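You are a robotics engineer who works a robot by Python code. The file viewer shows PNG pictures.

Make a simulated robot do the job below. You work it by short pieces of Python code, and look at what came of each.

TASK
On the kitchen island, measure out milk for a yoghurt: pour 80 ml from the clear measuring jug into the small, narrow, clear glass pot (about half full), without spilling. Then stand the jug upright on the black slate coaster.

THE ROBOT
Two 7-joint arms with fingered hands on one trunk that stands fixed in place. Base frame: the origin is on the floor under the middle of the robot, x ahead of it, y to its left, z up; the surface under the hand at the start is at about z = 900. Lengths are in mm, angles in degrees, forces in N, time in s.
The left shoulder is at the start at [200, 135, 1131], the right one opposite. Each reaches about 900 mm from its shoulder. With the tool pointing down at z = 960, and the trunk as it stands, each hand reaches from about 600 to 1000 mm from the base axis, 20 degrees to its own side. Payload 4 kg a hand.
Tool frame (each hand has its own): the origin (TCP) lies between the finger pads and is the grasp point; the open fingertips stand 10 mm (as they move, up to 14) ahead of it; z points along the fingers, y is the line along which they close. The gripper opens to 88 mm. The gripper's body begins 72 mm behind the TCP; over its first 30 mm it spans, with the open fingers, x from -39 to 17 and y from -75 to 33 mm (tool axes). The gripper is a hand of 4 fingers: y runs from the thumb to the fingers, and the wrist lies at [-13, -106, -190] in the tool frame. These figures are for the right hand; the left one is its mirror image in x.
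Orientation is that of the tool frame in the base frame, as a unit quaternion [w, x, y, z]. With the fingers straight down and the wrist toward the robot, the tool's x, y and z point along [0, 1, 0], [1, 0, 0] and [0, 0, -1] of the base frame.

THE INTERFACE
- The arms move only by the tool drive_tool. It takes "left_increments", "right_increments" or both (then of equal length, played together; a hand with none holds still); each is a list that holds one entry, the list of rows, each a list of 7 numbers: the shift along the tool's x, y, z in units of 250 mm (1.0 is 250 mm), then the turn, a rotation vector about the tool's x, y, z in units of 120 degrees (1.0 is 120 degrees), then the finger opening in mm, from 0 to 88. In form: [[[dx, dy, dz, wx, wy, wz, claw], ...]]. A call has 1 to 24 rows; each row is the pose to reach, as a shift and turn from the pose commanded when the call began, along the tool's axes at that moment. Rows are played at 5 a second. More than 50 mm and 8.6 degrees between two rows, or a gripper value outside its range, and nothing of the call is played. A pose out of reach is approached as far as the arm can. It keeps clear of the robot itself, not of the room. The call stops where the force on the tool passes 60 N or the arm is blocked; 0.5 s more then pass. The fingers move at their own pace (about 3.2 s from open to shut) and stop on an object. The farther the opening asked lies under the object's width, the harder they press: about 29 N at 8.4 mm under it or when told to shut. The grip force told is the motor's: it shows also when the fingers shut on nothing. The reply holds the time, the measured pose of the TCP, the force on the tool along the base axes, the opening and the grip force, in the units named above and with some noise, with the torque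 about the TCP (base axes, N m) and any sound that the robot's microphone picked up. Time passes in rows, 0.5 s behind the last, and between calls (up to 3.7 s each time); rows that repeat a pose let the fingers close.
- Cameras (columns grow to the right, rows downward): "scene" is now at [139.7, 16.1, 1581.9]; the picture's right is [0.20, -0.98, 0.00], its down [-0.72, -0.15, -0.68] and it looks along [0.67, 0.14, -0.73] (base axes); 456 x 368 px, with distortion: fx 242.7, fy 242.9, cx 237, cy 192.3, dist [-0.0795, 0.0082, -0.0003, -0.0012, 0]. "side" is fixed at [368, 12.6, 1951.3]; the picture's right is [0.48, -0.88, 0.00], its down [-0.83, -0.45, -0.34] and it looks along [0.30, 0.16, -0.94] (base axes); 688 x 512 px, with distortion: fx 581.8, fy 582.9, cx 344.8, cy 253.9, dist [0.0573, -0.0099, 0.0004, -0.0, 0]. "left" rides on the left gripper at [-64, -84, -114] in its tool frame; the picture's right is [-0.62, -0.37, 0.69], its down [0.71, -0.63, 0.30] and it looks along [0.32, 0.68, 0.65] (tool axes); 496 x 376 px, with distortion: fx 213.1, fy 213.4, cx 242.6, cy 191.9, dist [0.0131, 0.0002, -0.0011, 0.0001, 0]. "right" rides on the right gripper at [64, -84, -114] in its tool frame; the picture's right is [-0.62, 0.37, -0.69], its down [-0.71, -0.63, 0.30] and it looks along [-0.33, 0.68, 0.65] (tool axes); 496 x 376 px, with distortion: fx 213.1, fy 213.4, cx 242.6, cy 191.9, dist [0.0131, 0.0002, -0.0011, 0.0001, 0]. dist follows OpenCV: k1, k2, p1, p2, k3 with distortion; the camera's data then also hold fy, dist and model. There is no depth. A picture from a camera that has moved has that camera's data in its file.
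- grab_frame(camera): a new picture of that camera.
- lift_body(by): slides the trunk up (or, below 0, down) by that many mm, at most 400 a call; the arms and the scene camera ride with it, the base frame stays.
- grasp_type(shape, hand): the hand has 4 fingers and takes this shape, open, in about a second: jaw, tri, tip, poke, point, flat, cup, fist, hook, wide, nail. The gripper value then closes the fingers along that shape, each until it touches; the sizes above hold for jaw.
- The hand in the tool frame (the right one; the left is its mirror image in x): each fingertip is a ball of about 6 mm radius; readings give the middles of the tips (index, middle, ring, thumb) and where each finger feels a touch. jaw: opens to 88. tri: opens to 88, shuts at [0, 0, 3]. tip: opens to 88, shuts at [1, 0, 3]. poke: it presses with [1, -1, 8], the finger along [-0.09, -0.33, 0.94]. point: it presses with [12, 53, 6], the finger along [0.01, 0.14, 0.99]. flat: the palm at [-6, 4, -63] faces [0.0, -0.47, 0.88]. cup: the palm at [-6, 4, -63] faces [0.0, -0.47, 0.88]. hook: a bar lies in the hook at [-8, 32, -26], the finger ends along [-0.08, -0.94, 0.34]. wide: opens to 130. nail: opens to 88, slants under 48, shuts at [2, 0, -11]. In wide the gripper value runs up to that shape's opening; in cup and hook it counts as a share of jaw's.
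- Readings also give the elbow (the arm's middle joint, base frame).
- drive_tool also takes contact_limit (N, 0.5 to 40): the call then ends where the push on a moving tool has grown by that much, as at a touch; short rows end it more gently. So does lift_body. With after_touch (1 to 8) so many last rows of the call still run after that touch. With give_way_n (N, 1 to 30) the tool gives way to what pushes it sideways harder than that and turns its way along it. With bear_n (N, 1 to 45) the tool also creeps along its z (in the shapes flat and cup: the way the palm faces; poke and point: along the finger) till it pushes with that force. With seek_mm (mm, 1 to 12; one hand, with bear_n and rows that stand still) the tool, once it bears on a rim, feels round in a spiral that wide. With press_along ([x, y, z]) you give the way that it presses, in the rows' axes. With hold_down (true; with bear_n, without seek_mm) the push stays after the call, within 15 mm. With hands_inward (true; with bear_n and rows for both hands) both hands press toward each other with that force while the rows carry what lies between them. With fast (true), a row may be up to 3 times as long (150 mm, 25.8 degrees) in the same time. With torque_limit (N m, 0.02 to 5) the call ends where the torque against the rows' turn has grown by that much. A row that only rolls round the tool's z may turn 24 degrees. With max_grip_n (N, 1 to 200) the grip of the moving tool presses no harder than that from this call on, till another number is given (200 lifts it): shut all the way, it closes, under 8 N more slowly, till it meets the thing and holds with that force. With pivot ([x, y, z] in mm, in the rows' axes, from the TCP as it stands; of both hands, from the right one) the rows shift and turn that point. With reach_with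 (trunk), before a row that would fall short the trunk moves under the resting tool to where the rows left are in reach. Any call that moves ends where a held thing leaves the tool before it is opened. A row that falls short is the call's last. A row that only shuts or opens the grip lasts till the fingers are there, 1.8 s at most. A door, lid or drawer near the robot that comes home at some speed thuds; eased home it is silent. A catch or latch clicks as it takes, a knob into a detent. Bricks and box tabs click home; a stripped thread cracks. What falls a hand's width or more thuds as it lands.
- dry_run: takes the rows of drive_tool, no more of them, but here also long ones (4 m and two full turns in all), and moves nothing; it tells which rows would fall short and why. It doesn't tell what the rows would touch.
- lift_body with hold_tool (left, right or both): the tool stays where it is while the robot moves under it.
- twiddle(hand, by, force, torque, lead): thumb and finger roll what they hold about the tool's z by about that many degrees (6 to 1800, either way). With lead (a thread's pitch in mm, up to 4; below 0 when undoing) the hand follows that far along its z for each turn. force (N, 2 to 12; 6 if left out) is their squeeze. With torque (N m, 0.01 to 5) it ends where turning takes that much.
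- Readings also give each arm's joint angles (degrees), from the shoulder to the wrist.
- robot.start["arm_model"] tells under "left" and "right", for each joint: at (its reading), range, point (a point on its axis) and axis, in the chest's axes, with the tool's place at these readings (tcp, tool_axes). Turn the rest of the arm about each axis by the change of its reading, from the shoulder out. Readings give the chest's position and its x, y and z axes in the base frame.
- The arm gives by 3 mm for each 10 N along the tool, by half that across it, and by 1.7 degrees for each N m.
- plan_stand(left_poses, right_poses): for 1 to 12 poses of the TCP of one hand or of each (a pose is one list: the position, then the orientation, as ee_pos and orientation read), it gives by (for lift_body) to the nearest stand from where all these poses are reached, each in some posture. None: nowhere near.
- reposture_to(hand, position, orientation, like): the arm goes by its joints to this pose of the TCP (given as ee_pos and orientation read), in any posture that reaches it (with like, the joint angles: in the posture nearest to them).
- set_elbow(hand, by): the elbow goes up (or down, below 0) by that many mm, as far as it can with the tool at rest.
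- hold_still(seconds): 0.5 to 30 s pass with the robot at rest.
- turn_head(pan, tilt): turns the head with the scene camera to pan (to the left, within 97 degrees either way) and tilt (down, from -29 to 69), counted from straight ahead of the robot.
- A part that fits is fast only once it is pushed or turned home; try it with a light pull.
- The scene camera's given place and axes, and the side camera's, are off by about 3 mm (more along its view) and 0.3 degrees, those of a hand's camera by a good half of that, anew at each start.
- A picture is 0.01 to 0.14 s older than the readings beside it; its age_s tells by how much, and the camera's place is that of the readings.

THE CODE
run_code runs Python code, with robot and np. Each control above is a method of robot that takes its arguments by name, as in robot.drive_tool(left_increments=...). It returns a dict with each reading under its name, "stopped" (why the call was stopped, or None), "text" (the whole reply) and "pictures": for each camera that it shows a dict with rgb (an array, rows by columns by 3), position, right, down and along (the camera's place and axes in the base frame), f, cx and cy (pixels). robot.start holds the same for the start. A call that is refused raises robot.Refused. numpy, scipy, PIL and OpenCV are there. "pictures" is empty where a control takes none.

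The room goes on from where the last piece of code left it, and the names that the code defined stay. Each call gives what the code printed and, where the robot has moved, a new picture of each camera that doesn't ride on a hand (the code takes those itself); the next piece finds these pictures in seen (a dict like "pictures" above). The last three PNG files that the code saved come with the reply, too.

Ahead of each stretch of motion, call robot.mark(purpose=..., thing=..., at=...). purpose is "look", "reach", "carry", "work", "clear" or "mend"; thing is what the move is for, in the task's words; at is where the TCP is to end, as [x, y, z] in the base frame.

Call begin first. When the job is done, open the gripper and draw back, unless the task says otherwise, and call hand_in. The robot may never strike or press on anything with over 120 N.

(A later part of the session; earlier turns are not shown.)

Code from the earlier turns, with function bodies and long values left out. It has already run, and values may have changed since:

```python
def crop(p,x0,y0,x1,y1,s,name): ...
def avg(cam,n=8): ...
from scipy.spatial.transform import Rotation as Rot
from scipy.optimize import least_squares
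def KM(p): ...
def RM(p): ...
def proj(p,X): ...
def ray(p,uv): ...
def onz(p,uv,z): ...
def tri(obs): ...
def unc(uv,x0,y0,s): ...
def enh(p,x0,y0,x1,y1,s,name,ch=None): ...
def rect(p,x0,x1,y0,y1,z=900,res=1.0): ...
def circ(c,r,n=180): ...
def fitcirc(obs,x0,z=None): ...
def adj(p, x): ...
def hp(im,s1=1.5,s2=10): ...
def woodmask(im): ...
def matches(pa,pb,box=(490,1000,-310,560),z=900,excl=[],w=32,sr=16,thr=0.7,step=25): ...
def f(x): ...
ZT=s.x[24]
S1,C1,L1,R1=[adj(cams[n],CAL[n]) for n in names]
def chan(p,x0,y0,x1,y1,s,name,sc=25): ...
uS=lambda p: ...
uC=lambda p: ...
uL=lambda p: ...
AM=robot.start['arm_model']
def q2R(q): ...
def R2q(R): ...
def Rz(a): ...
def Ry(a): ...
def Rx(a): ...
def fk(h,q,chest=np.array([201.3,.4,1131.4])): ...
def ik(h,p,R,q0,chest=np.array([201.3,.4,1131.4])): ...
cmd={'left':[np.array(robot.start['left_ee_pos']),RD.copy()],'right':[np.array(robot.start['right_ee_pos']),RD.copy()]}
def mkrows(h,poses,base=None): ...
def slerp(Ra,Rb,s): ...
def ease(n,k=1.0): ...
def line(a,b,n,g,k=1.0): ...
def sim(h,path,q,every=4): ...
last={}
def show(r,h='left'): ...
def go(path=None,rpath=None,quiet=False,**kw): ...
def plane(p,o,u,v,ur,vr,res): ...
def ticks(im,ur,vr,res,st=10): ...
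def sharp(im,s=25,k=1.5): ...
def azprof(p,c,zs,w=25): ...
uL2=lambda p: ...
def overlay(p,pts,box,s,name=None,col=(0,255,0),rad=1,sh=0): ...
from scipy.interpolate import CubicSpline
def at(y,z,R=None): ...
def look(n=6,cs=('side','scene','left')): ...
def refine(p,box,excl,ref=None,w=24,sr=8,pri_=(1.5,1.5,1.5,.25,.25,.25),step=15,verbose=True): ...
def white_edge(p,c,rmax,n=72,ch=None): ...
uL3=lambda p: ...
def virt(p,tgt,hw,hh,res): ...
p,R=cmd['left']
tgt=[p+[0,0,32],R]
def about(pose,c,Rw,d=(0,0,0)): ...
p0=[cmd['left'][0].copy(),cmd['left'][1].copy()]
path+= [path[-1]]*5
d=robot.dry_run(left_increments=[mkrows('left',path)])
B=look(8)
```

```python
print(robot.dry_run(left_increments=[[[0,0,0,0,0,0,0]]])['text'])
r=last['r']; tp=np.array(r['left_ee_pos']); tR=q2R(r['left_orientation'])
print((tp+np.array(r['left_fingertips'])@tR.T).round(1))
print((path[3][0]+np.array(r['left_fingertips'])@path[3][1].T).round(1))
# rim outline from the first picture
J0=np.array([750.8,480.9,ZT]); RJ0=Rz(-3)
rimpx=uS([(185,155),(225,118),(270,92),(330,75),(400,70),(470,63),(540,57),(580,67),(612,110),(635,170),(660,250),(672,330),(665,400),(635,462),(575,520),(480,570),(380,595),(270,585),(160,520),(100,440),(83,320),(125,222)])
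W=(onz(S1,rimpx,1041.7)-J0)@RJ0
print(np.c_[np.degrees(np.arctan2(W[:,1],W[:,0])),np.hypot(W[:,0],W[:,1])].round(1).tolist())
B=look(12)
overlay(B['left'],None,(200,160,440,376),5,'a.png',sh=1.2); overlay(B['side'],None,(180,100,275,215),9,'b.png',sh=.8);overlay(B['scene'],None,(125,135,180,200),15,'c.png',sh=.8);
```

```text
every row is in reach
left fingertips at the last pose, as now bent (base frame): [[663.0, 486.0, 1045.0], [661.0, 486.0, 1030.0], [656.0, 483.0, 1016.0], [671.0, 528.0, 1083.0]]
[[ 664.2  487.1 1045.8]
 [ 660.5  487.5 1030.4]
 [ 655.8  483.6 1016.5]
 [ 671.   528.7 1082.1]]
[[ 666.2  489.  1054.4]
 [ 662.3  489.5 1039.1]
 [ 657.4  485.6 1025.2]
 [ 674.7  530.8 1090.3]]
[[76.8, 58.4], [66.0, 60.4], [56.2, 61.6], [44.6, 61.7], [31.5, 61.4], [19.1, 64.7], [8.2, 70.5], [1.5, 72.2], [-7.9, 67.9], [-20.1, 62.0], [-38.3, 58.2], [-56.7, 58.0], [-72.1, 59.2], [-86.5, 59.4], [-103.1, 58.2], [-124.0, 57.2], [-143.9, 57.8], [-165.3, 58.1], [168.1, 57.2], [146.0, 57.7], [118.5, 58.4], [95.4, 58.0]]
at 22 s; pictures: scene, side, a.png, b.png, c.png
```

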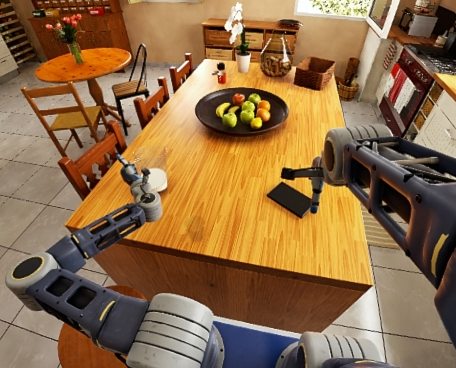

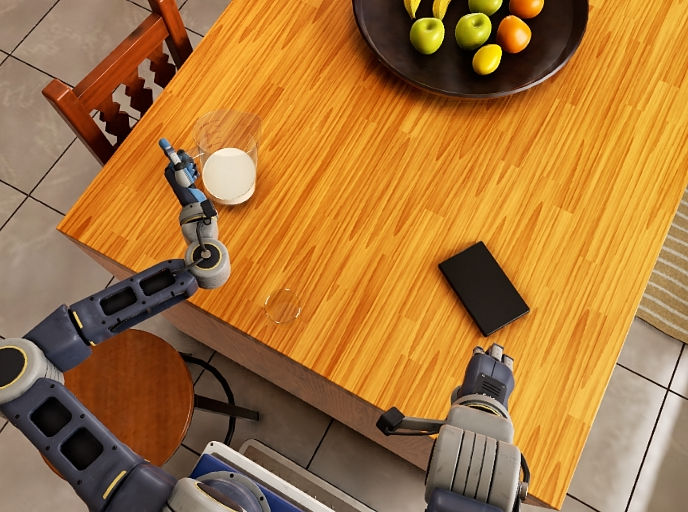

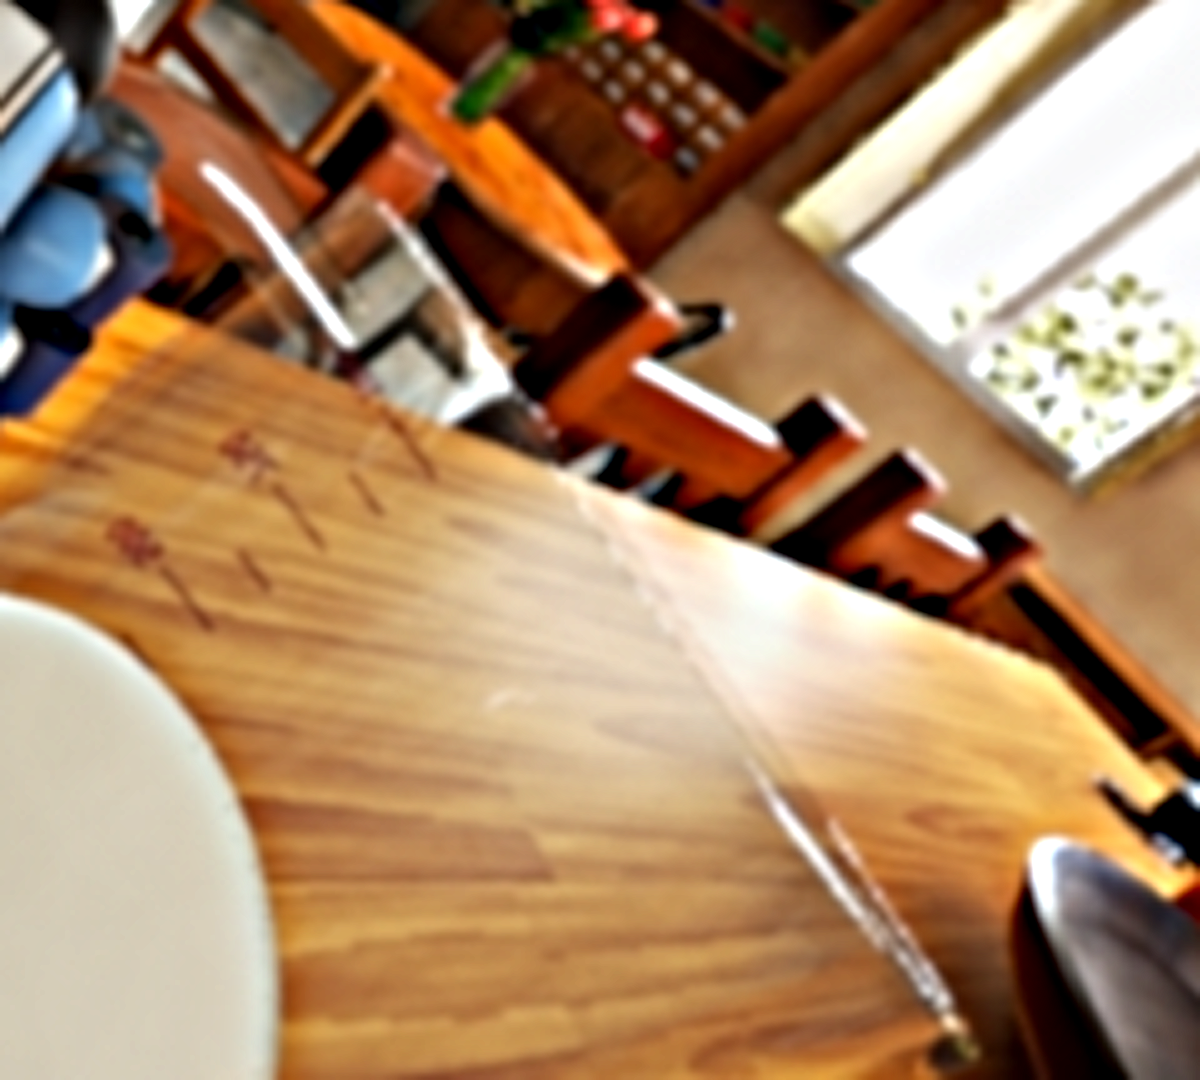

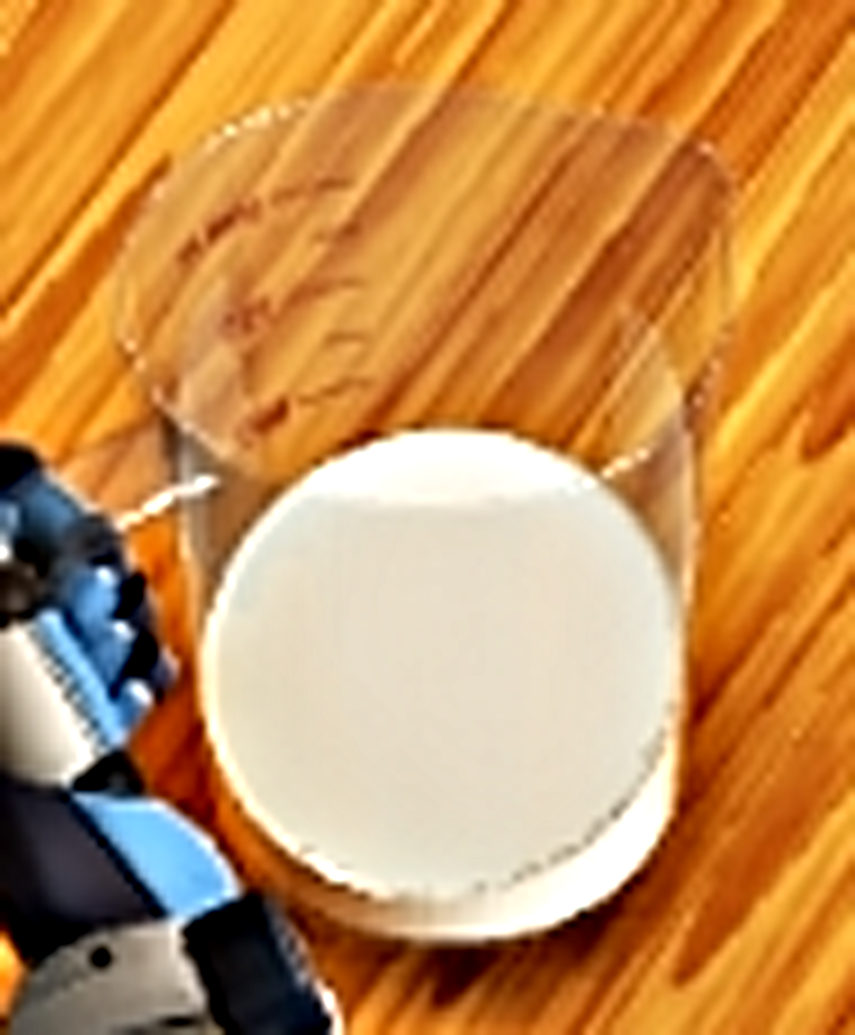

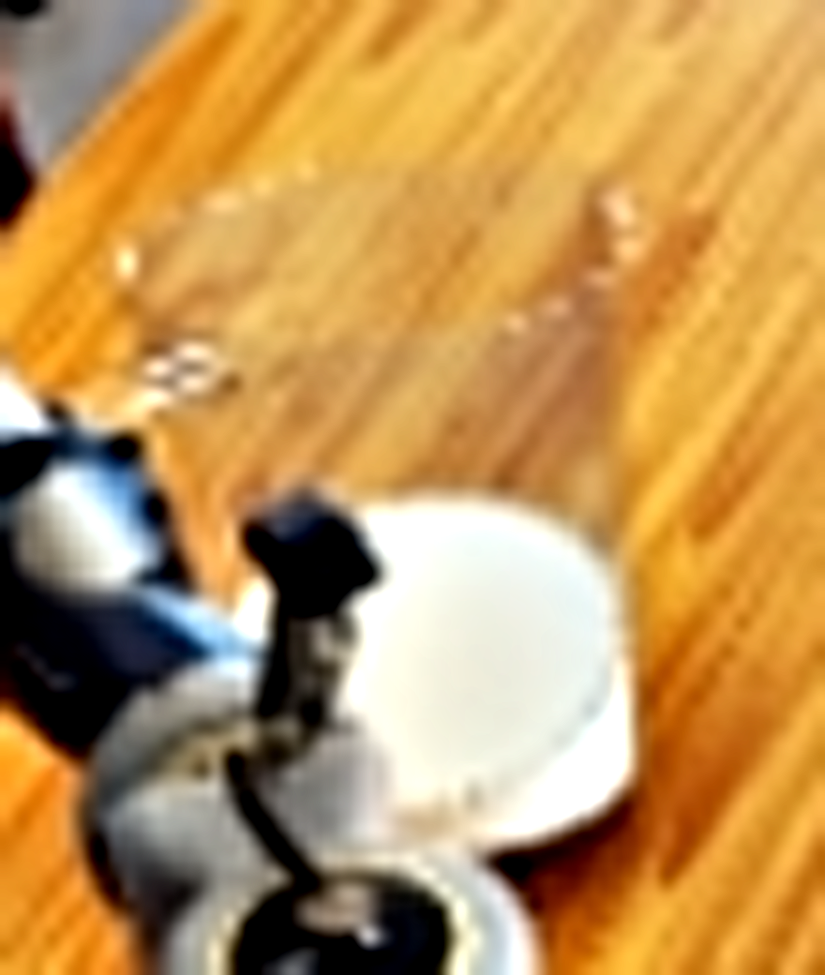

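```python
JP=dict(R=58.3,sp=14.0,w=17.,H=141.)
def rimcurve(n=720,P=JP):
    t=np.linspace(-180,180,n,endpoint=False); rr=P['R']+P['sp']*np.exp(-(np.abs(t)/P['w'])**1.7)
    return np.c_[rr*np.cos(np.radians(t)),rr*np.sin(np.radians(t)),np.full(n,P['H'])]
def cdist(p,curve,uv):
    c=proj(p,curve); a=c; b=np.roll(c,-1,0); d=b-a
    t=np.clip(((uv[:,None]-a[None])*d[None]).sum(2)/((d*d).sum(1)[None]+1e-12),0,1)
    e=uv[:,None]-(a[None]+t[...,None]*d[None]); n=np.linalg.norm(e,axis=2); i=n.argmin(1); k=np.arange(len(uv))
    return n[k,i]*np.sign(e[k,i,0]*d[i,1]-e[k,i,1]*d[i,0])
def jpose(x): return np.array(x[:3]),Rz(x[3])@Ry(x[4])@Rx(x[5])
def fitjug(rims,bots,x0,pts=[]):
    def f(x):
        o,R=jpose(x); out=[]
        for p,uv,w in rims: out+=list(w*cdist(p,o+rimcurve()@R.T,uv))
        for p,uv,w in bots: out+=list(w*cdist(p,o+circ((0,0,4.5),50.3)@R.T,uv))
        for p,uv,X,w in pts: out+=list(w*(proj(p,o+R@np.array(X))[0]-uv))
        return out
    s=least_squares(f,x0,loss='soft_l1'); print(s.x.round(1),np.round(s.fun,1)); return s.x
a=lambda p:unc(p,200,160,5); b=lambda p:unc(p,180,100,9); c=lambda p:unc(p,125,135,15)
rims=[(B['side'],b([(230,130),(265,117),(380,87),(500,95),(620,115),(705,148),(735,190),(737,290),(700,395),(640,455),(585,482),(480,503),(370,503),(220,462),(160,400),(125,340),(120,270)]),1.5),
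(B['scene'],c([(125,260),(220,205),(305,172),(450,163),(615,205),(630,235),(600,275),(515,322),(370,342)]),1.5),
(B['left'],a([(380,205),(440,280),(580,500),(790,820),(880,940),(950,1020),(870,895)]),.6)]
bots=[(B['side'],b([(330,920),(450,940),(560,915),(640,860),(675,800)]),1.5),(B['scene'],c([(480,850),(560,835),(630,780)]),1.5)]
xj=fitjug(rims,bots,[720,450,915,-28,15,0]); oJ,RJ=jpose(xj)
print('lowest',(oJ+circ((0,0,0),52)@RJ.T)[:,2].min(),'lip',oJ+RJ@[72.3,0,141],'handle in tool',tR.T@(oJ+RJ@[-89,0,100]-tp),'lip in tool',tR.T@(oJ+RJ@[72.3,0,141]-tp))
def jugpts(o,R): return o+np.vstack([rimcurve(90),circ((0,0,4.5),50.3,40),[[-89,y,z] for y in(-12,12) for z in range(30,115,10)],[[x,y,130] for y in(-12,12) for x in range(-75,-55,4)]])@R.T
overlay(B['left'],jugpts(oJ,RJ),(100,130,440,376),4,'a.png',sh=.8,rad=2); overlay(B['side'],jugpts(oJ,RJ),(180,100,275,215),9,'b.png',sh=.5,rad=2);overlay(B['scene'],jugpts(oJ,RJ),(125,135,180,200),15,'c.png',sh=.5,rad=2);
```

```text
[713.2 458.5 917.3 -20.6  16.1  -6.3] [-0.1  0.4 -0.4 -0.3 -1.   0.9 -0.1 -1.2  0.  -0.2  0.   0.8  0.3 -1.7
 -0.3 -0.3  0.   0.3  0.6 -0.7 -0.7  0.2 -0.5  0.6 -0.1  0.2  0.1 -0.1
  0.9 -0.5 -0.1  0.2  0.1 -0.4 -0.1  0.4  0.3 -0.1 -0.5 -1.3 -0.7]
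lowest 901.8645105584977 lip [ 820.03933969  434.93733356 1031.87712996] handle in tool [  1.56795873   1.25669573 -49.53207537] lip in tool [  7.94707443 -72.16878861  99.68821525]
at 22 s; pictures: a.png, b.png, c.png
```

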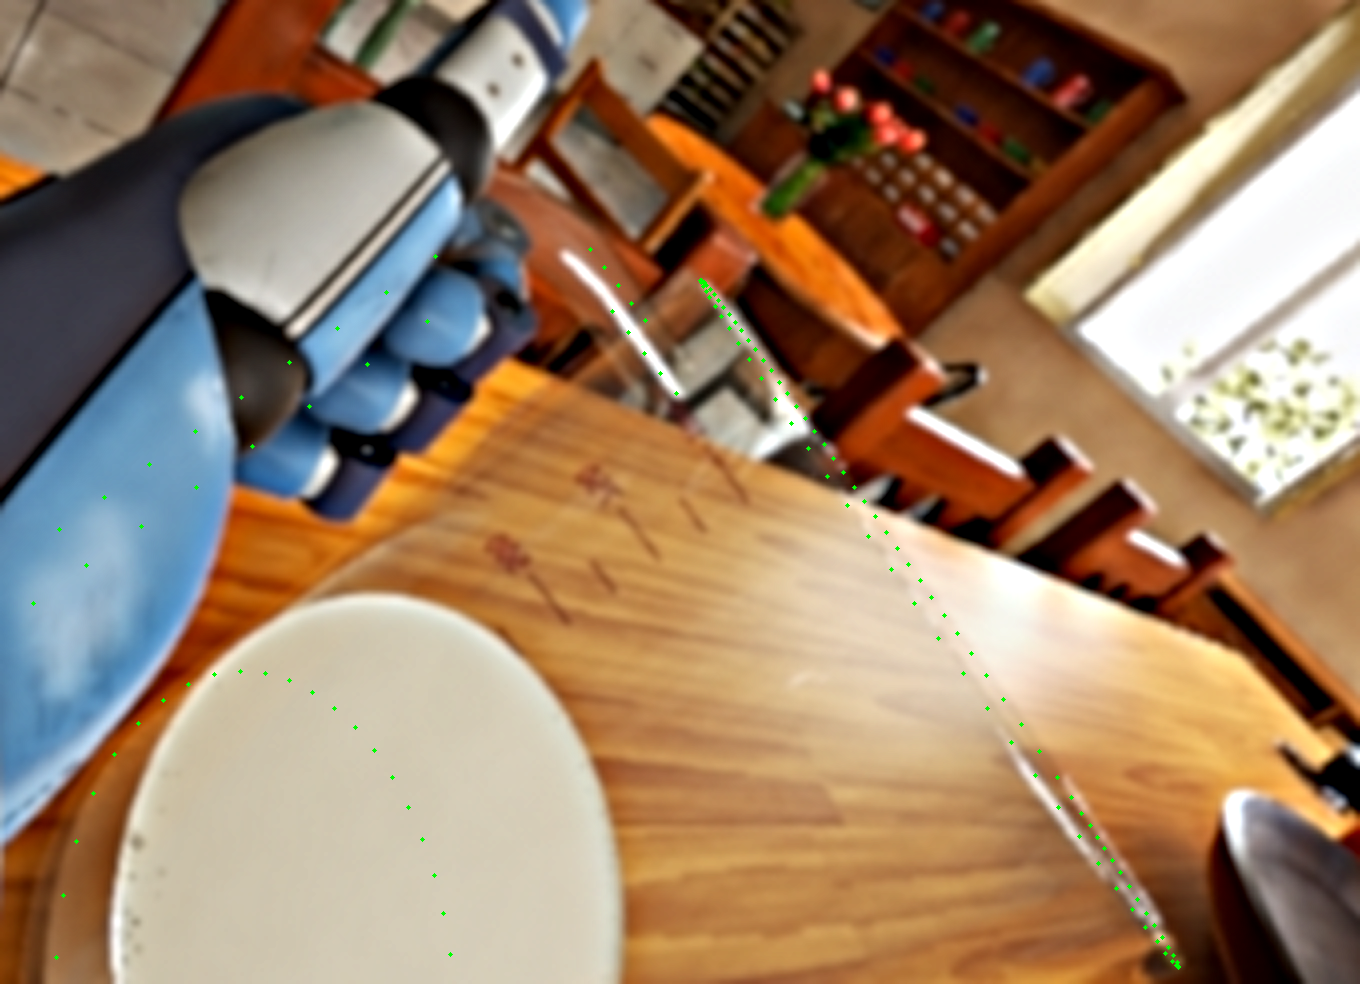

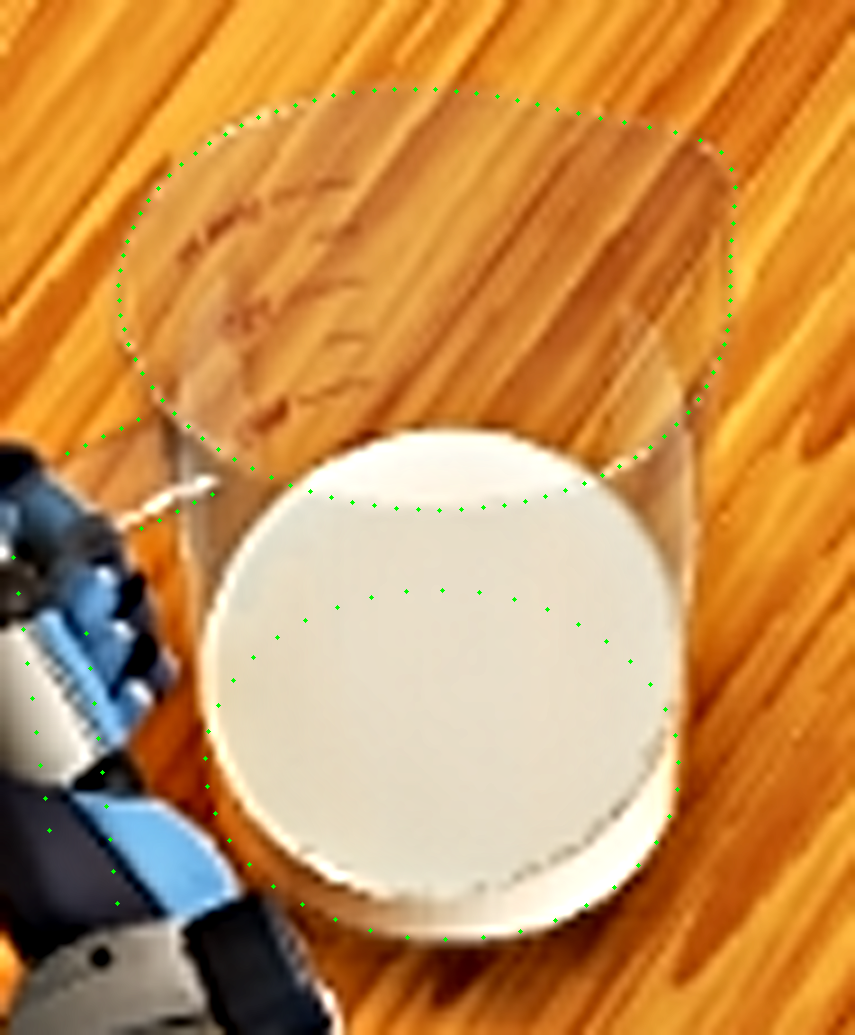

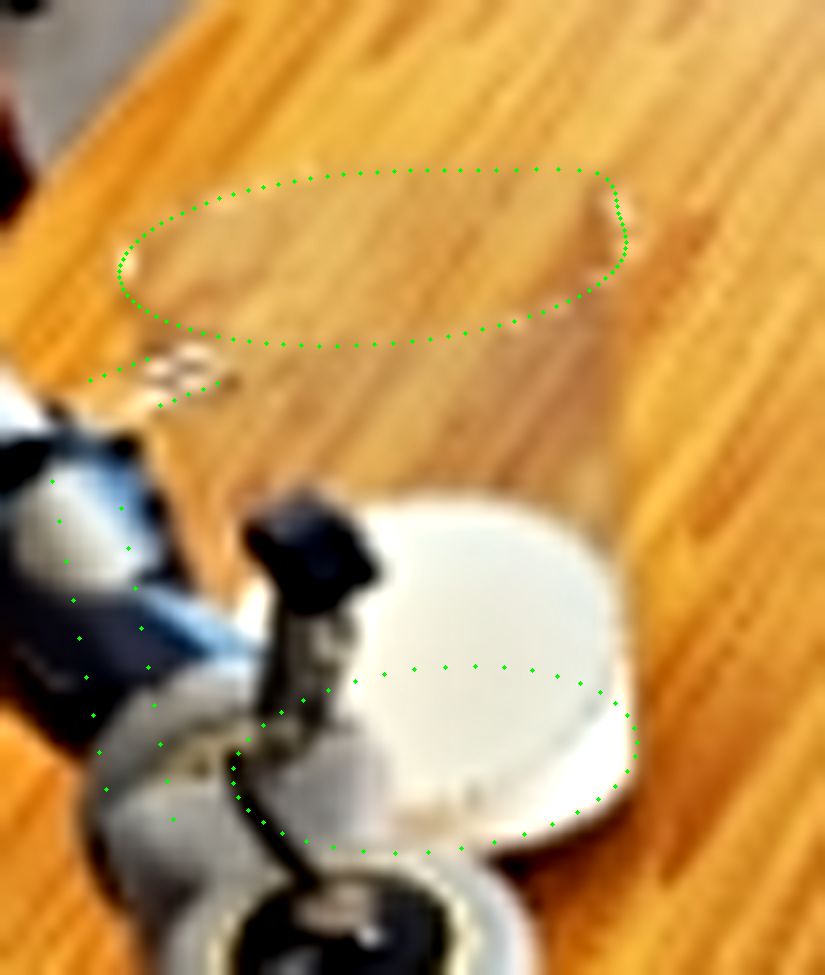

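```python
def getcmd(h='left'):
    # commanded pose, from dry runs (nothing moves)
    import re,ast
    ft=np.array(last['r'][h+'_fingertips']); A=[];Bv=[]
    rng=np.random.default_rng(1)
    for i in range(10):
        d=rng.uniform(-1,1,3)*150 if i else np.zeros(3)
        t=robot.dry_run(**{h+'_increments':[[list(d/250)+[0,0,0,0 if h=='left' else 88]]]})['text']
        m=re.search(r'base frame\): (\[\[.*?\]\])',t)
        if m: A+=list(ft+d); Bv+=ast.literal_eval(m.group(1))
    A=np.array(A);Bv=np.array(Bv); R=Rot.align_vectors(Bv-Bv.mean(0),A-A.mean(0))[0].as_matrix(); p=Bv.mean(0)-R@A.mean(0)
    print('fit',np.abs(A@R.T+p-Bv).max().round(1)); return [p,R]
cc=getcmd(); print(cc[0].round(1),np.round(R2q(cc[1]),4),tp)
cmd['left']=cc
Rtj=tR.T@RJ; otj=tR.T@(oJ-tp); LIP=np.array([72.3,0,141.])
print('wrist in jug',Rtj.T@(np.array([13,-106,-190])-otj),'cam',Rtj.T@(np.array([-64,-84,-114])-otj))
def tool_for(lip,yaw,tilt,roll=0,ref=None):
    Rj=Rz(yaw)@Ry(tilt)@Rx(roll); o=np.array(lip,float)-Rj@(LIP if ref is None else np.array(ref,float)); R=Rj@Rtj.T
    return [o-R@otj,R]
def jug_of(pose):
    Rj=pose[1]@Rtj; o=pose[0]+pose[1]@otj
    return o,Rj,Rot.from_matrix(Rj).as_euler('ZYX',degrees=True)
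def jstate(pose): o,Rj,e=jug_of(pose); return np.r_[o+Rj@LIP,e]
def jpath(keys,n,k=.8,ts=None):
    keys=np.array(keys,float); ts=np.linspace(0,1,len(keys)) if ts is None else ts
    sp=CubicSpline(ts,keys,bc_type='natural')
    return [tuple(tool_for(v[:3],*v[3:]))+(0,) for v in sp(ease(n,k))]
s0=jstate(cmd['left']); print(s0.round(1))
q0=np.array(last['r']['left_joint angles'])
POT=np.array([545.8,231.2])
for yaw in (-80,-95,-110,-125):
    print('yaw',yaw)
    path=jpath([s0,[*POT,1020,yaw,45,0]],24)
    q=sim('left',path,q0,6); q=sim('left',jpath([[*POT,1020,yaw,45,0],[*POT,985,yaw,72,0]],6),q,6)
```

```text
fit 1.3
[ 712.   493.1 1039.8] [ 0.7113 -0.0397  0.7002  0.0467] [ 712.1  494.1 1039.5]
wrist in jug [-156.69213633 -155.48690062   48.9360537 ] cam [-123.82443064 -111.80057317  144.8538243 ]
[ 819.8  433.7 1032.8  -20.7   15.8   -6.1]
yaw -80
5 [ 678.  476. 1049.] q [  96.   86.   70.  124.  163.   64. -164.] e0.2 elb [ 199.  497. 1146.] wr [ 481.  383. 1039.]
11 [ 624.  434. 1065.] q [ 109.   79.   71.  131.  151.   38. -162.] e0.0 elb [ 116.  483. 1190.] wr [ 407.  415. 1070.]
17 [ 575.  374. 1080.] q [ 120.   84.   80.  133.  136.    9. -161.] e0.0 elb [  52.  464. 1166.] wr [ 366.  430. 1101.]
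23 [ 548.  335. 1087.] q [ 123.   89.   86.  135.  140.   -6. -171.] e1.0 elb [  35.  458. 1138.] wr [ 354.  427. 1117.]
5 [ 555.  294. 1091.] q [ 118.   56.   83.  144.  137.   15. -171.] e0.0 elb [  90.  417. 1331.] wr [ 365.  360. 1174.]
yaw -95
5 [ 681.  480. 1049.] q [  97.   89.   73.  122.  162.   58. -167.] e0.0 elb [ 188.  497. 1129.] wr [ 481.  397. 1040.]
11 [ 637.  440. 1065.] q [ 110.   86.   76.  123.  148.   22. -163.] e0.0 elb [ 110.  486. 1148.] wr [ 420.  450. 1070.]
17 [ 598.  376. 1080.] q [ 115.   96.   89.  121.  140.  -14. -170.] e0.0 elb [  84.  476. 1092.] wr [ 406.  475. 1101.]
23 [ 575.  331. 1087.] q [ 113.  103.   96.  122.  136.  -31. -171.] e0.0 elb [  95.  474. 1057.] wr [ 411.  471. 1117.]
5 [ 571.  289. 1091.] q [ 114.   81.   93.  133.  121.  -16. -167.] e0.0 elb [  92.  476. 1189.] wr [ 405.  402. 1174.]
yaw -110
5 [ 685.  484. 1049.] q [  98.   90.   74.  120.  161.   52. -167.] e0.0 elb [ 183.  497. 1124.] wr [ 481.  410. 1040.]
11 [ 652.  445. 1065.] q [ 109.   93.   82.  116.  145.    6. -165.] e0.0 elb [ 118.  487. 1108.] wr [ 437.  483. 1070.]
17 [ 622.  372. 1080.] q [ 106.  106.   99.  109.  137.  -35. -171.] e0.0 elb [ 141.  480. 1036.] wr [ 455.  511. 1101.]
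23 [ 600.  320. 1087.] q [  99.  114.  109.  109.  131.  -55. -171.] e0.0 elb [181. 470. 994.] wr [ 477.  497. 1117.]
5 [ 585.  281. 1091.] q [ 100.  109.  112.  123.  114.  -52. -171.] e0.0 elb [ 172.  481. 1026.] wr [ 454.  433. 1174.]
yaw -125
5 [ 689.  488. 1049.] q [  99.   92.   75.  118.  160.   47. -169.] e0.0 elb [ 176.  496. 1110.] wr [ 482.  423. 1040.]
11 [ 667.  449. 1065.] q [ 106.   99.   88.  107.  147.   -8. -171.] e0.0 elb [ 139.  488. 1074.] wr [ 459.  514. 1070.]
17 [ 644.  364. 1080.] q [  93.  115.  112.   97.  131.  -56. -171.] e0.0 elb [216. 468. 990.] wr [ 510.  535. 1101.]
23 [ 621.  303. 1087.] q [  85.  117.  120.   98.  131.  -72. -171.] e15.4 elb [262. 460. 985.] wr [ 546.  501. 1131.]
5 [ 597.  269. 1091.] q [  85.  117.  126.  115.  113.  -72. -171.] e27.3 elb [258. 462. 988.] wr [ 503.  433. 1194.]
at 22 s; pictures: scene, side
```

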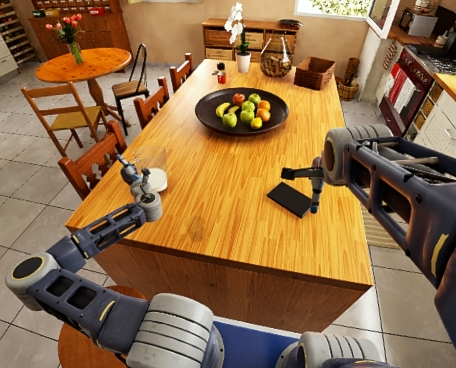

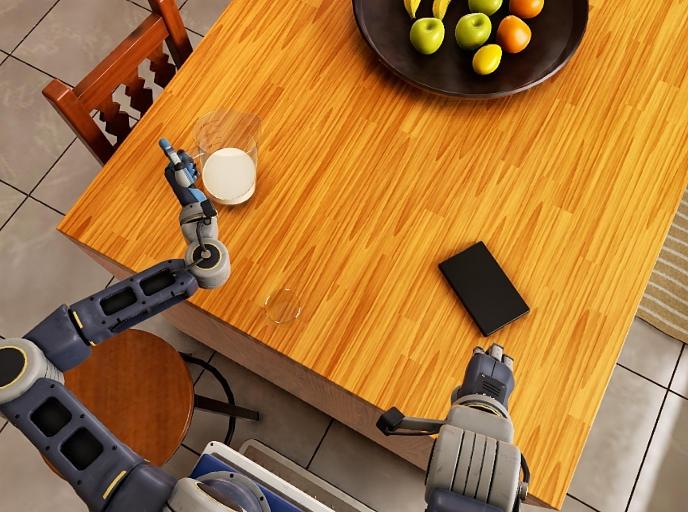

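```python
RG=np.array(AM['left']['range'])
def ikc(p,R,q0,chest=np.array([201.3,.4,1131.4]),h='left'):
    rg=np.array(AM[h]['range']); mid=rg.mean(1); half=(rg[:,1]-rg[:,0])/2
    def f(q):
        a,b,_,_=fk(h,q,chest); return np.r_[a-p,300*Rot.from_matrix(b@R.T).as_rotvec(),2*((q-mid)/half)**3]
    s=least_squares(f,np.clip(q0,rg[:,0]+2,rg[:,1]-2),bounds=(rg[:,0],rg[:,1])); return s.x,np.linalg.norm(s.fun[:6])
qs=np.array([90,40,40,130,70,40,-90.])
for yaw in (-80,-90,-100,-110,-120):
    for tilt,z in ((40,1020),(58,985),(70,985)):
        T=tool_for([*POT,z],yaw,tilt); q,e=ikc(*T,qs); pts=fk('left',q)[2]
        print(yaw,tilt,q.round(0),'e%.1f'%e,pts[3].round(0),pts[5].round(0),'cam',(T[0]+T[1]@[-64,-84,-114]).round(0))
print('coaster')
for yaw in (-50,-70,-90,-110,-130):
    for tilt in (0,):
        T=tool_for([767,-64,913],yaw,tilt,ref=(0,0,0)); q,e=ikc(*T,[20,40,20,100,70,60,-90.]); _,_,pts,ax=fk('left',q)
        print(yaw,tilt,q.round(0),'e%.1f'%e,pts[3].round(0),pts[5].round(0),ax[5].round(2))
for yaw in (-95,-105):
    path=jpath([s0,[*POT,1020,yaw,45,0]],24)
    print(robot.dry_run(left_increments=[mkrows('left',path)])['text'][:300])
```

```text
-80 40 [  76.   37.   15.  134.   96.   75. -104.] e0.0 [ 266.  370. 1400.] [ 352.  435. 1097.] cam [ 410.  357. 1149.]
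-80 58 [  65.   28.    7.  139.  102.   71. -118.] e0.0 [ 288.  316. 1433.] [ 358.  400. 1131.] cam [ 418.  311. 1153.]
-80 70 [  51.   19.   -4.  144.  107.   67. -123.] e0.0 [ 293.  253. 1462.] [ 364.  366. 1169.] cam [ 425.  274. 1171.]
-90 40 [ 77.  40.  20. 125.  86.  72. -97.] e0.0 [ 270.  385. 1385.] [ 390.  465. 1097.] cam [ 434.  379. 1149.]
-90 58 [  69.   32.   14.  131.   91.   68. -112.] e0.0 [ 286.  337. 1420.] [ 390.  430. 1131.] cam [ 434.  332. 1153.]
-90 70 [  60.   22.    7.  136.   96.   66. -119.] e0.0 [ 289.  281. 1452.] [ 390.  396. 1169.] cam [ 434.  295. 1171.]
-100 40 [ 77.  45.  26. 116.  75.  71. -88.] e0.0 [ 276.  403. 1364.] [ 433.  489. 1097.] cam [ 461.  396. 1149.]
-100 58 [  72.   36.   21.  123.   80.   67. -105.] e0.0 [ 288.  358. 1404.] [ 427.  454. 1131.] cam [ 453.  350. 1153.]
-100 70 [  66.   26.   16.  129.   85.   65. -114.] e0.0 [ 288.  306. 1439.] [ 421.  420. 1169.] cam [ 447.  313. 1171.]
-110 40 [ 77.  50.  33. 107.  64.  70. -80.] e0.0 [ 284.  421. 1338.] [ 480.  504. 1097.] cam [ 491.  408. 1149.]
-110 58 [ 73.  41.  28. 115.  69.  66. -98.] e0.0 [ 292.  379. 1384.] [ 468.  471. 1131.] cam [ 475.  364. 1153.]
-110 70 [  70.   31.   24.  121.   74.   65. -108.] e0.0 [ 290.  332. 1423.] [ 456.  439. 1169.] cam [ 462.  329. 1171.]
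-120 40 [ 77.  57.  41.  99.  51.  71. -70.] e0.0 [ 295.  438. 1306.] [ 528.  512. 1097.] cam [ 523.  415. 1149.]
-120 58 [ 74.  47.  35. 107.  57.  67. -90.] e0.0 [ 298.  401. 1358.] [ 511.  481. 1131.] cam [ 499.  374. 1153.]
-120 70 [  72.   37.   32.  114.   62.   65. -102.] e0.0 [ 292.  358. 1402.] [ 493.  451. 1169.] cam [ 481.  342. 1171.]
coaster
-50 0 [  27.  101.   69.  116.  151.  111. -158.] e0.0 [ 529.  265. 1052.] [547. -44. 962.] [-0.17 -0.23  0.96]
-70 0 [  33.   89.   59.  117.  151.   90. -139.] e0.0 [ 519.  306. 1120.] [567.  30. 962.] [-0.24 -0.46  0.85]
-90 0 [  35.   80.   51.  111.  137.   71. -116.] e0.0 [ 512.  316. 1171.] [612.  93. 962.] [-0.46 -0.66  0.6 ]
-110 0 [ 34.  79.  48.  98. 111.  57. -88.] e0.0 [ 512.  314. 1175.] [675. 136. 962.] [-0.72 -0.67  0.17]
-130 0 [ 27.  80.  43.  78.  84.  61. -55.] e0.0 [ 531.  278. 1166.] [749. 156. 962.] [-0.79 -0.47 -0.38]
every row is in reach
left fingertips at the last pose, as now bent (base frame): [[555.0, 369.0, 1111.0], [556.0, 379.0, 1099.0], [555.0, 389.0, 1088.0], [592.0, 352.0, 1151.0]]
every row is in reach
left fingertips at the last pose, as now bent (base frame): [[579.0, 366.0, 1111.0], [582.0, 375.0, 1099.0], [582.0, 385.0, 1088.0], [612.0, 342.0, 1151.0]]
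at 22 s; pictures: scene, side
```

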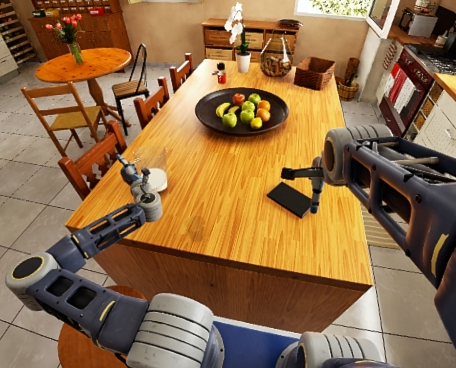

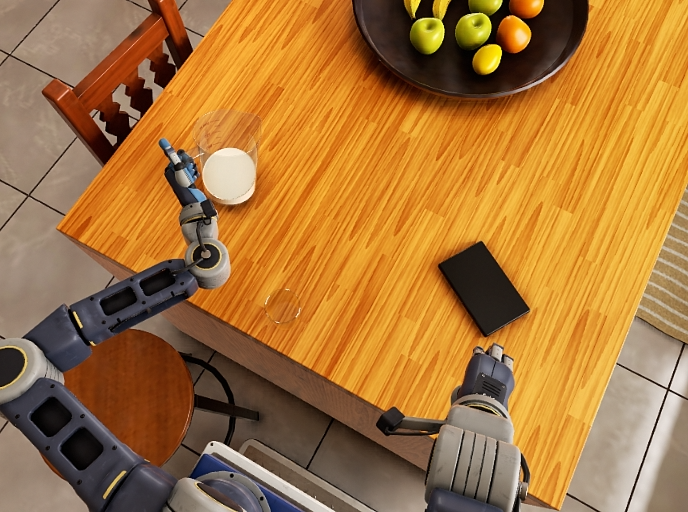

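```python
def ok(path=None,rpath=None):
    a={}
    if path: a['left_increments']=[mkrows('left',path)]
    if rpath: a['right_increments']=[mkrows('right',rpath)]
    t=robot.dry_run(**a)['text']; g=t.startswith('every row')
    if not g: print(t[:500])
    return g
def lowest(pose): o,Rj,_=jug_of(pose); return (o+circ((0,0,0),52)@Rj.T)[:,2].min()
Bprev=B
path=jpath([s0,[803,412,1052,-27,18,-2],[700,312,1066,-57,22,0]],16,ts=[0,.27,1])
print([round(lowest(p)) for p in path]); sim('left',path,q0,2)
path+=[path[-1]]*4
if ok(path):
    robot.mark(purpose='carry',thing='clear measuring jug',at=path[-1][0].tolist())
    r=go(path)
    B=look(10)
    o,Rj,e=jug_of([np.array(r['left_ee_pos']),q2R(r['left_orientation'])])
    def box(p,X,w,h=None):
        u=proj(p,X)[0]; h=h or w; H_,W_=p['rgb'].shape[:2]
        x0=int(np.clip(u[0]-w/2,0,W_-w)); y0=int(np.clip(u[1]-h/2,0,H_-h)); return (x0,y0,x0+w,y0+h)
    bs=box(B['side'],o+Rj@[0,0,80],115); bc=box(B['scene'],o+Rj@[0,0,80],66); print(bs,bc)
    overlay(B['left'],jugpts(o,Rj),(100,130,440,376),4,'a.png',sh=.8,rad=2); overlay(B['side'],jugpts(o,Rj),bs,9,'b.png',sh=.5,rad=2);overlay(B['scene'],jugpts(o,Rj),bc,15,'c.png',sh=.5,rad=2);
```

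```text
[904, 908, 912, 917, 923, 928, 932, 935, 938, 940, 941, 942, 942, 943, 943, 943]
1 [ 711.  491. 1046.] q [  89.   97.   77.  117.  163.   72. -171.] e1.6 elb [ 240.  492. 1081.] wr [ 532.  369. 1026.]
3 [ 707.  488. 1057.] q [  91.   95.   77.  118.  163.   69. -171.] e0.0 elb [ 229.  494. 1095.] wr [ 522.  375. 1035.]
5 [ 701.  481. 1069.] q [  94.   92.   76.  120.  161.   63. -170.] e0.0 elb [ 212.  497. 1108.] wr [ 507.  386. 1044.]
7 [ 691.  471. 1078.] q [  98.   91.   76.  122.  159.   55. -169.] e0.0 elb [ 188.  497. 1119.] wr [ 487.  398. 1052.]
9 [ 678.  458. 1084.] q [ 102.   90.   77.  123.  155.   45. -167.] e0.0 elb [ 163.  496. 1124.] wr [ 467.  412. 1058.]
11 [ 666.  443. 1086.] q [ 105.   90.   78.  124.  152.   36. -164.] e0.0 elb [ 142.  493. 1122.] wr [ 450.  423. 1063.]
13 [ 656.  430. 1087.] q [ 107.   91.   79.  124.  149.   28. -163.] e0.0 elb [ 128.  490. 1116.] wr [ 440.  431. 1065.]
15 [ 652.  423. 1088.] q [ 108.   92.   80.  124.  147.   24. -162.] e0.0 elb [ 121.  488. 1112.] wr [ 435.  434. 1067.]
t 26.1 stopped None
   left_ee_pos [651.5, 423.6, 1087.9]
   left_orientation [0.682, 0.244, 0.675, -0.138]
   left_ft_force [-0.4, -0.3, -3.6]
   left_mean force [-0.03, -0.14, -4.07]
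   left_ft_torque [0.1, -0.08, -0.02]
   left_finger_gap 0.0
   left_finger_force 28.9
   left_shape hook
   left_fingertips [[-5.3, -2.9, -50.9], [9.6, -3.0, -54.9], [23.4, -4.0, -59.6], [-42.6, 39.8, -36.1]]
   left_touch [[-6.8, -1.3, -52.7], [7.2, -1.4, -57.9], [21.8, -2.5, -63.3], [-20.8, -1.0, -56.5]]
   left_joint angles [103.8, 75.3, 68.1, 124.2, 130.2, 36.9, -133.0]
   left_elbow [146.8, 485.5, 1207.1]
   right_mean force [0.08, 0.1, 0.04]
   left joints allow a turn about the tool's z of [210.0, -220.0]
   chest [201.8, -0.3, 1129.9]
   err [-0.3  0.2 -0.1] [-0.14 -0.24 -0.08]
(174, 143, 289, 258) (123, 143, 189, 209)
at 26 s; pictures: scene, side, a.png, b.png, c.png
```

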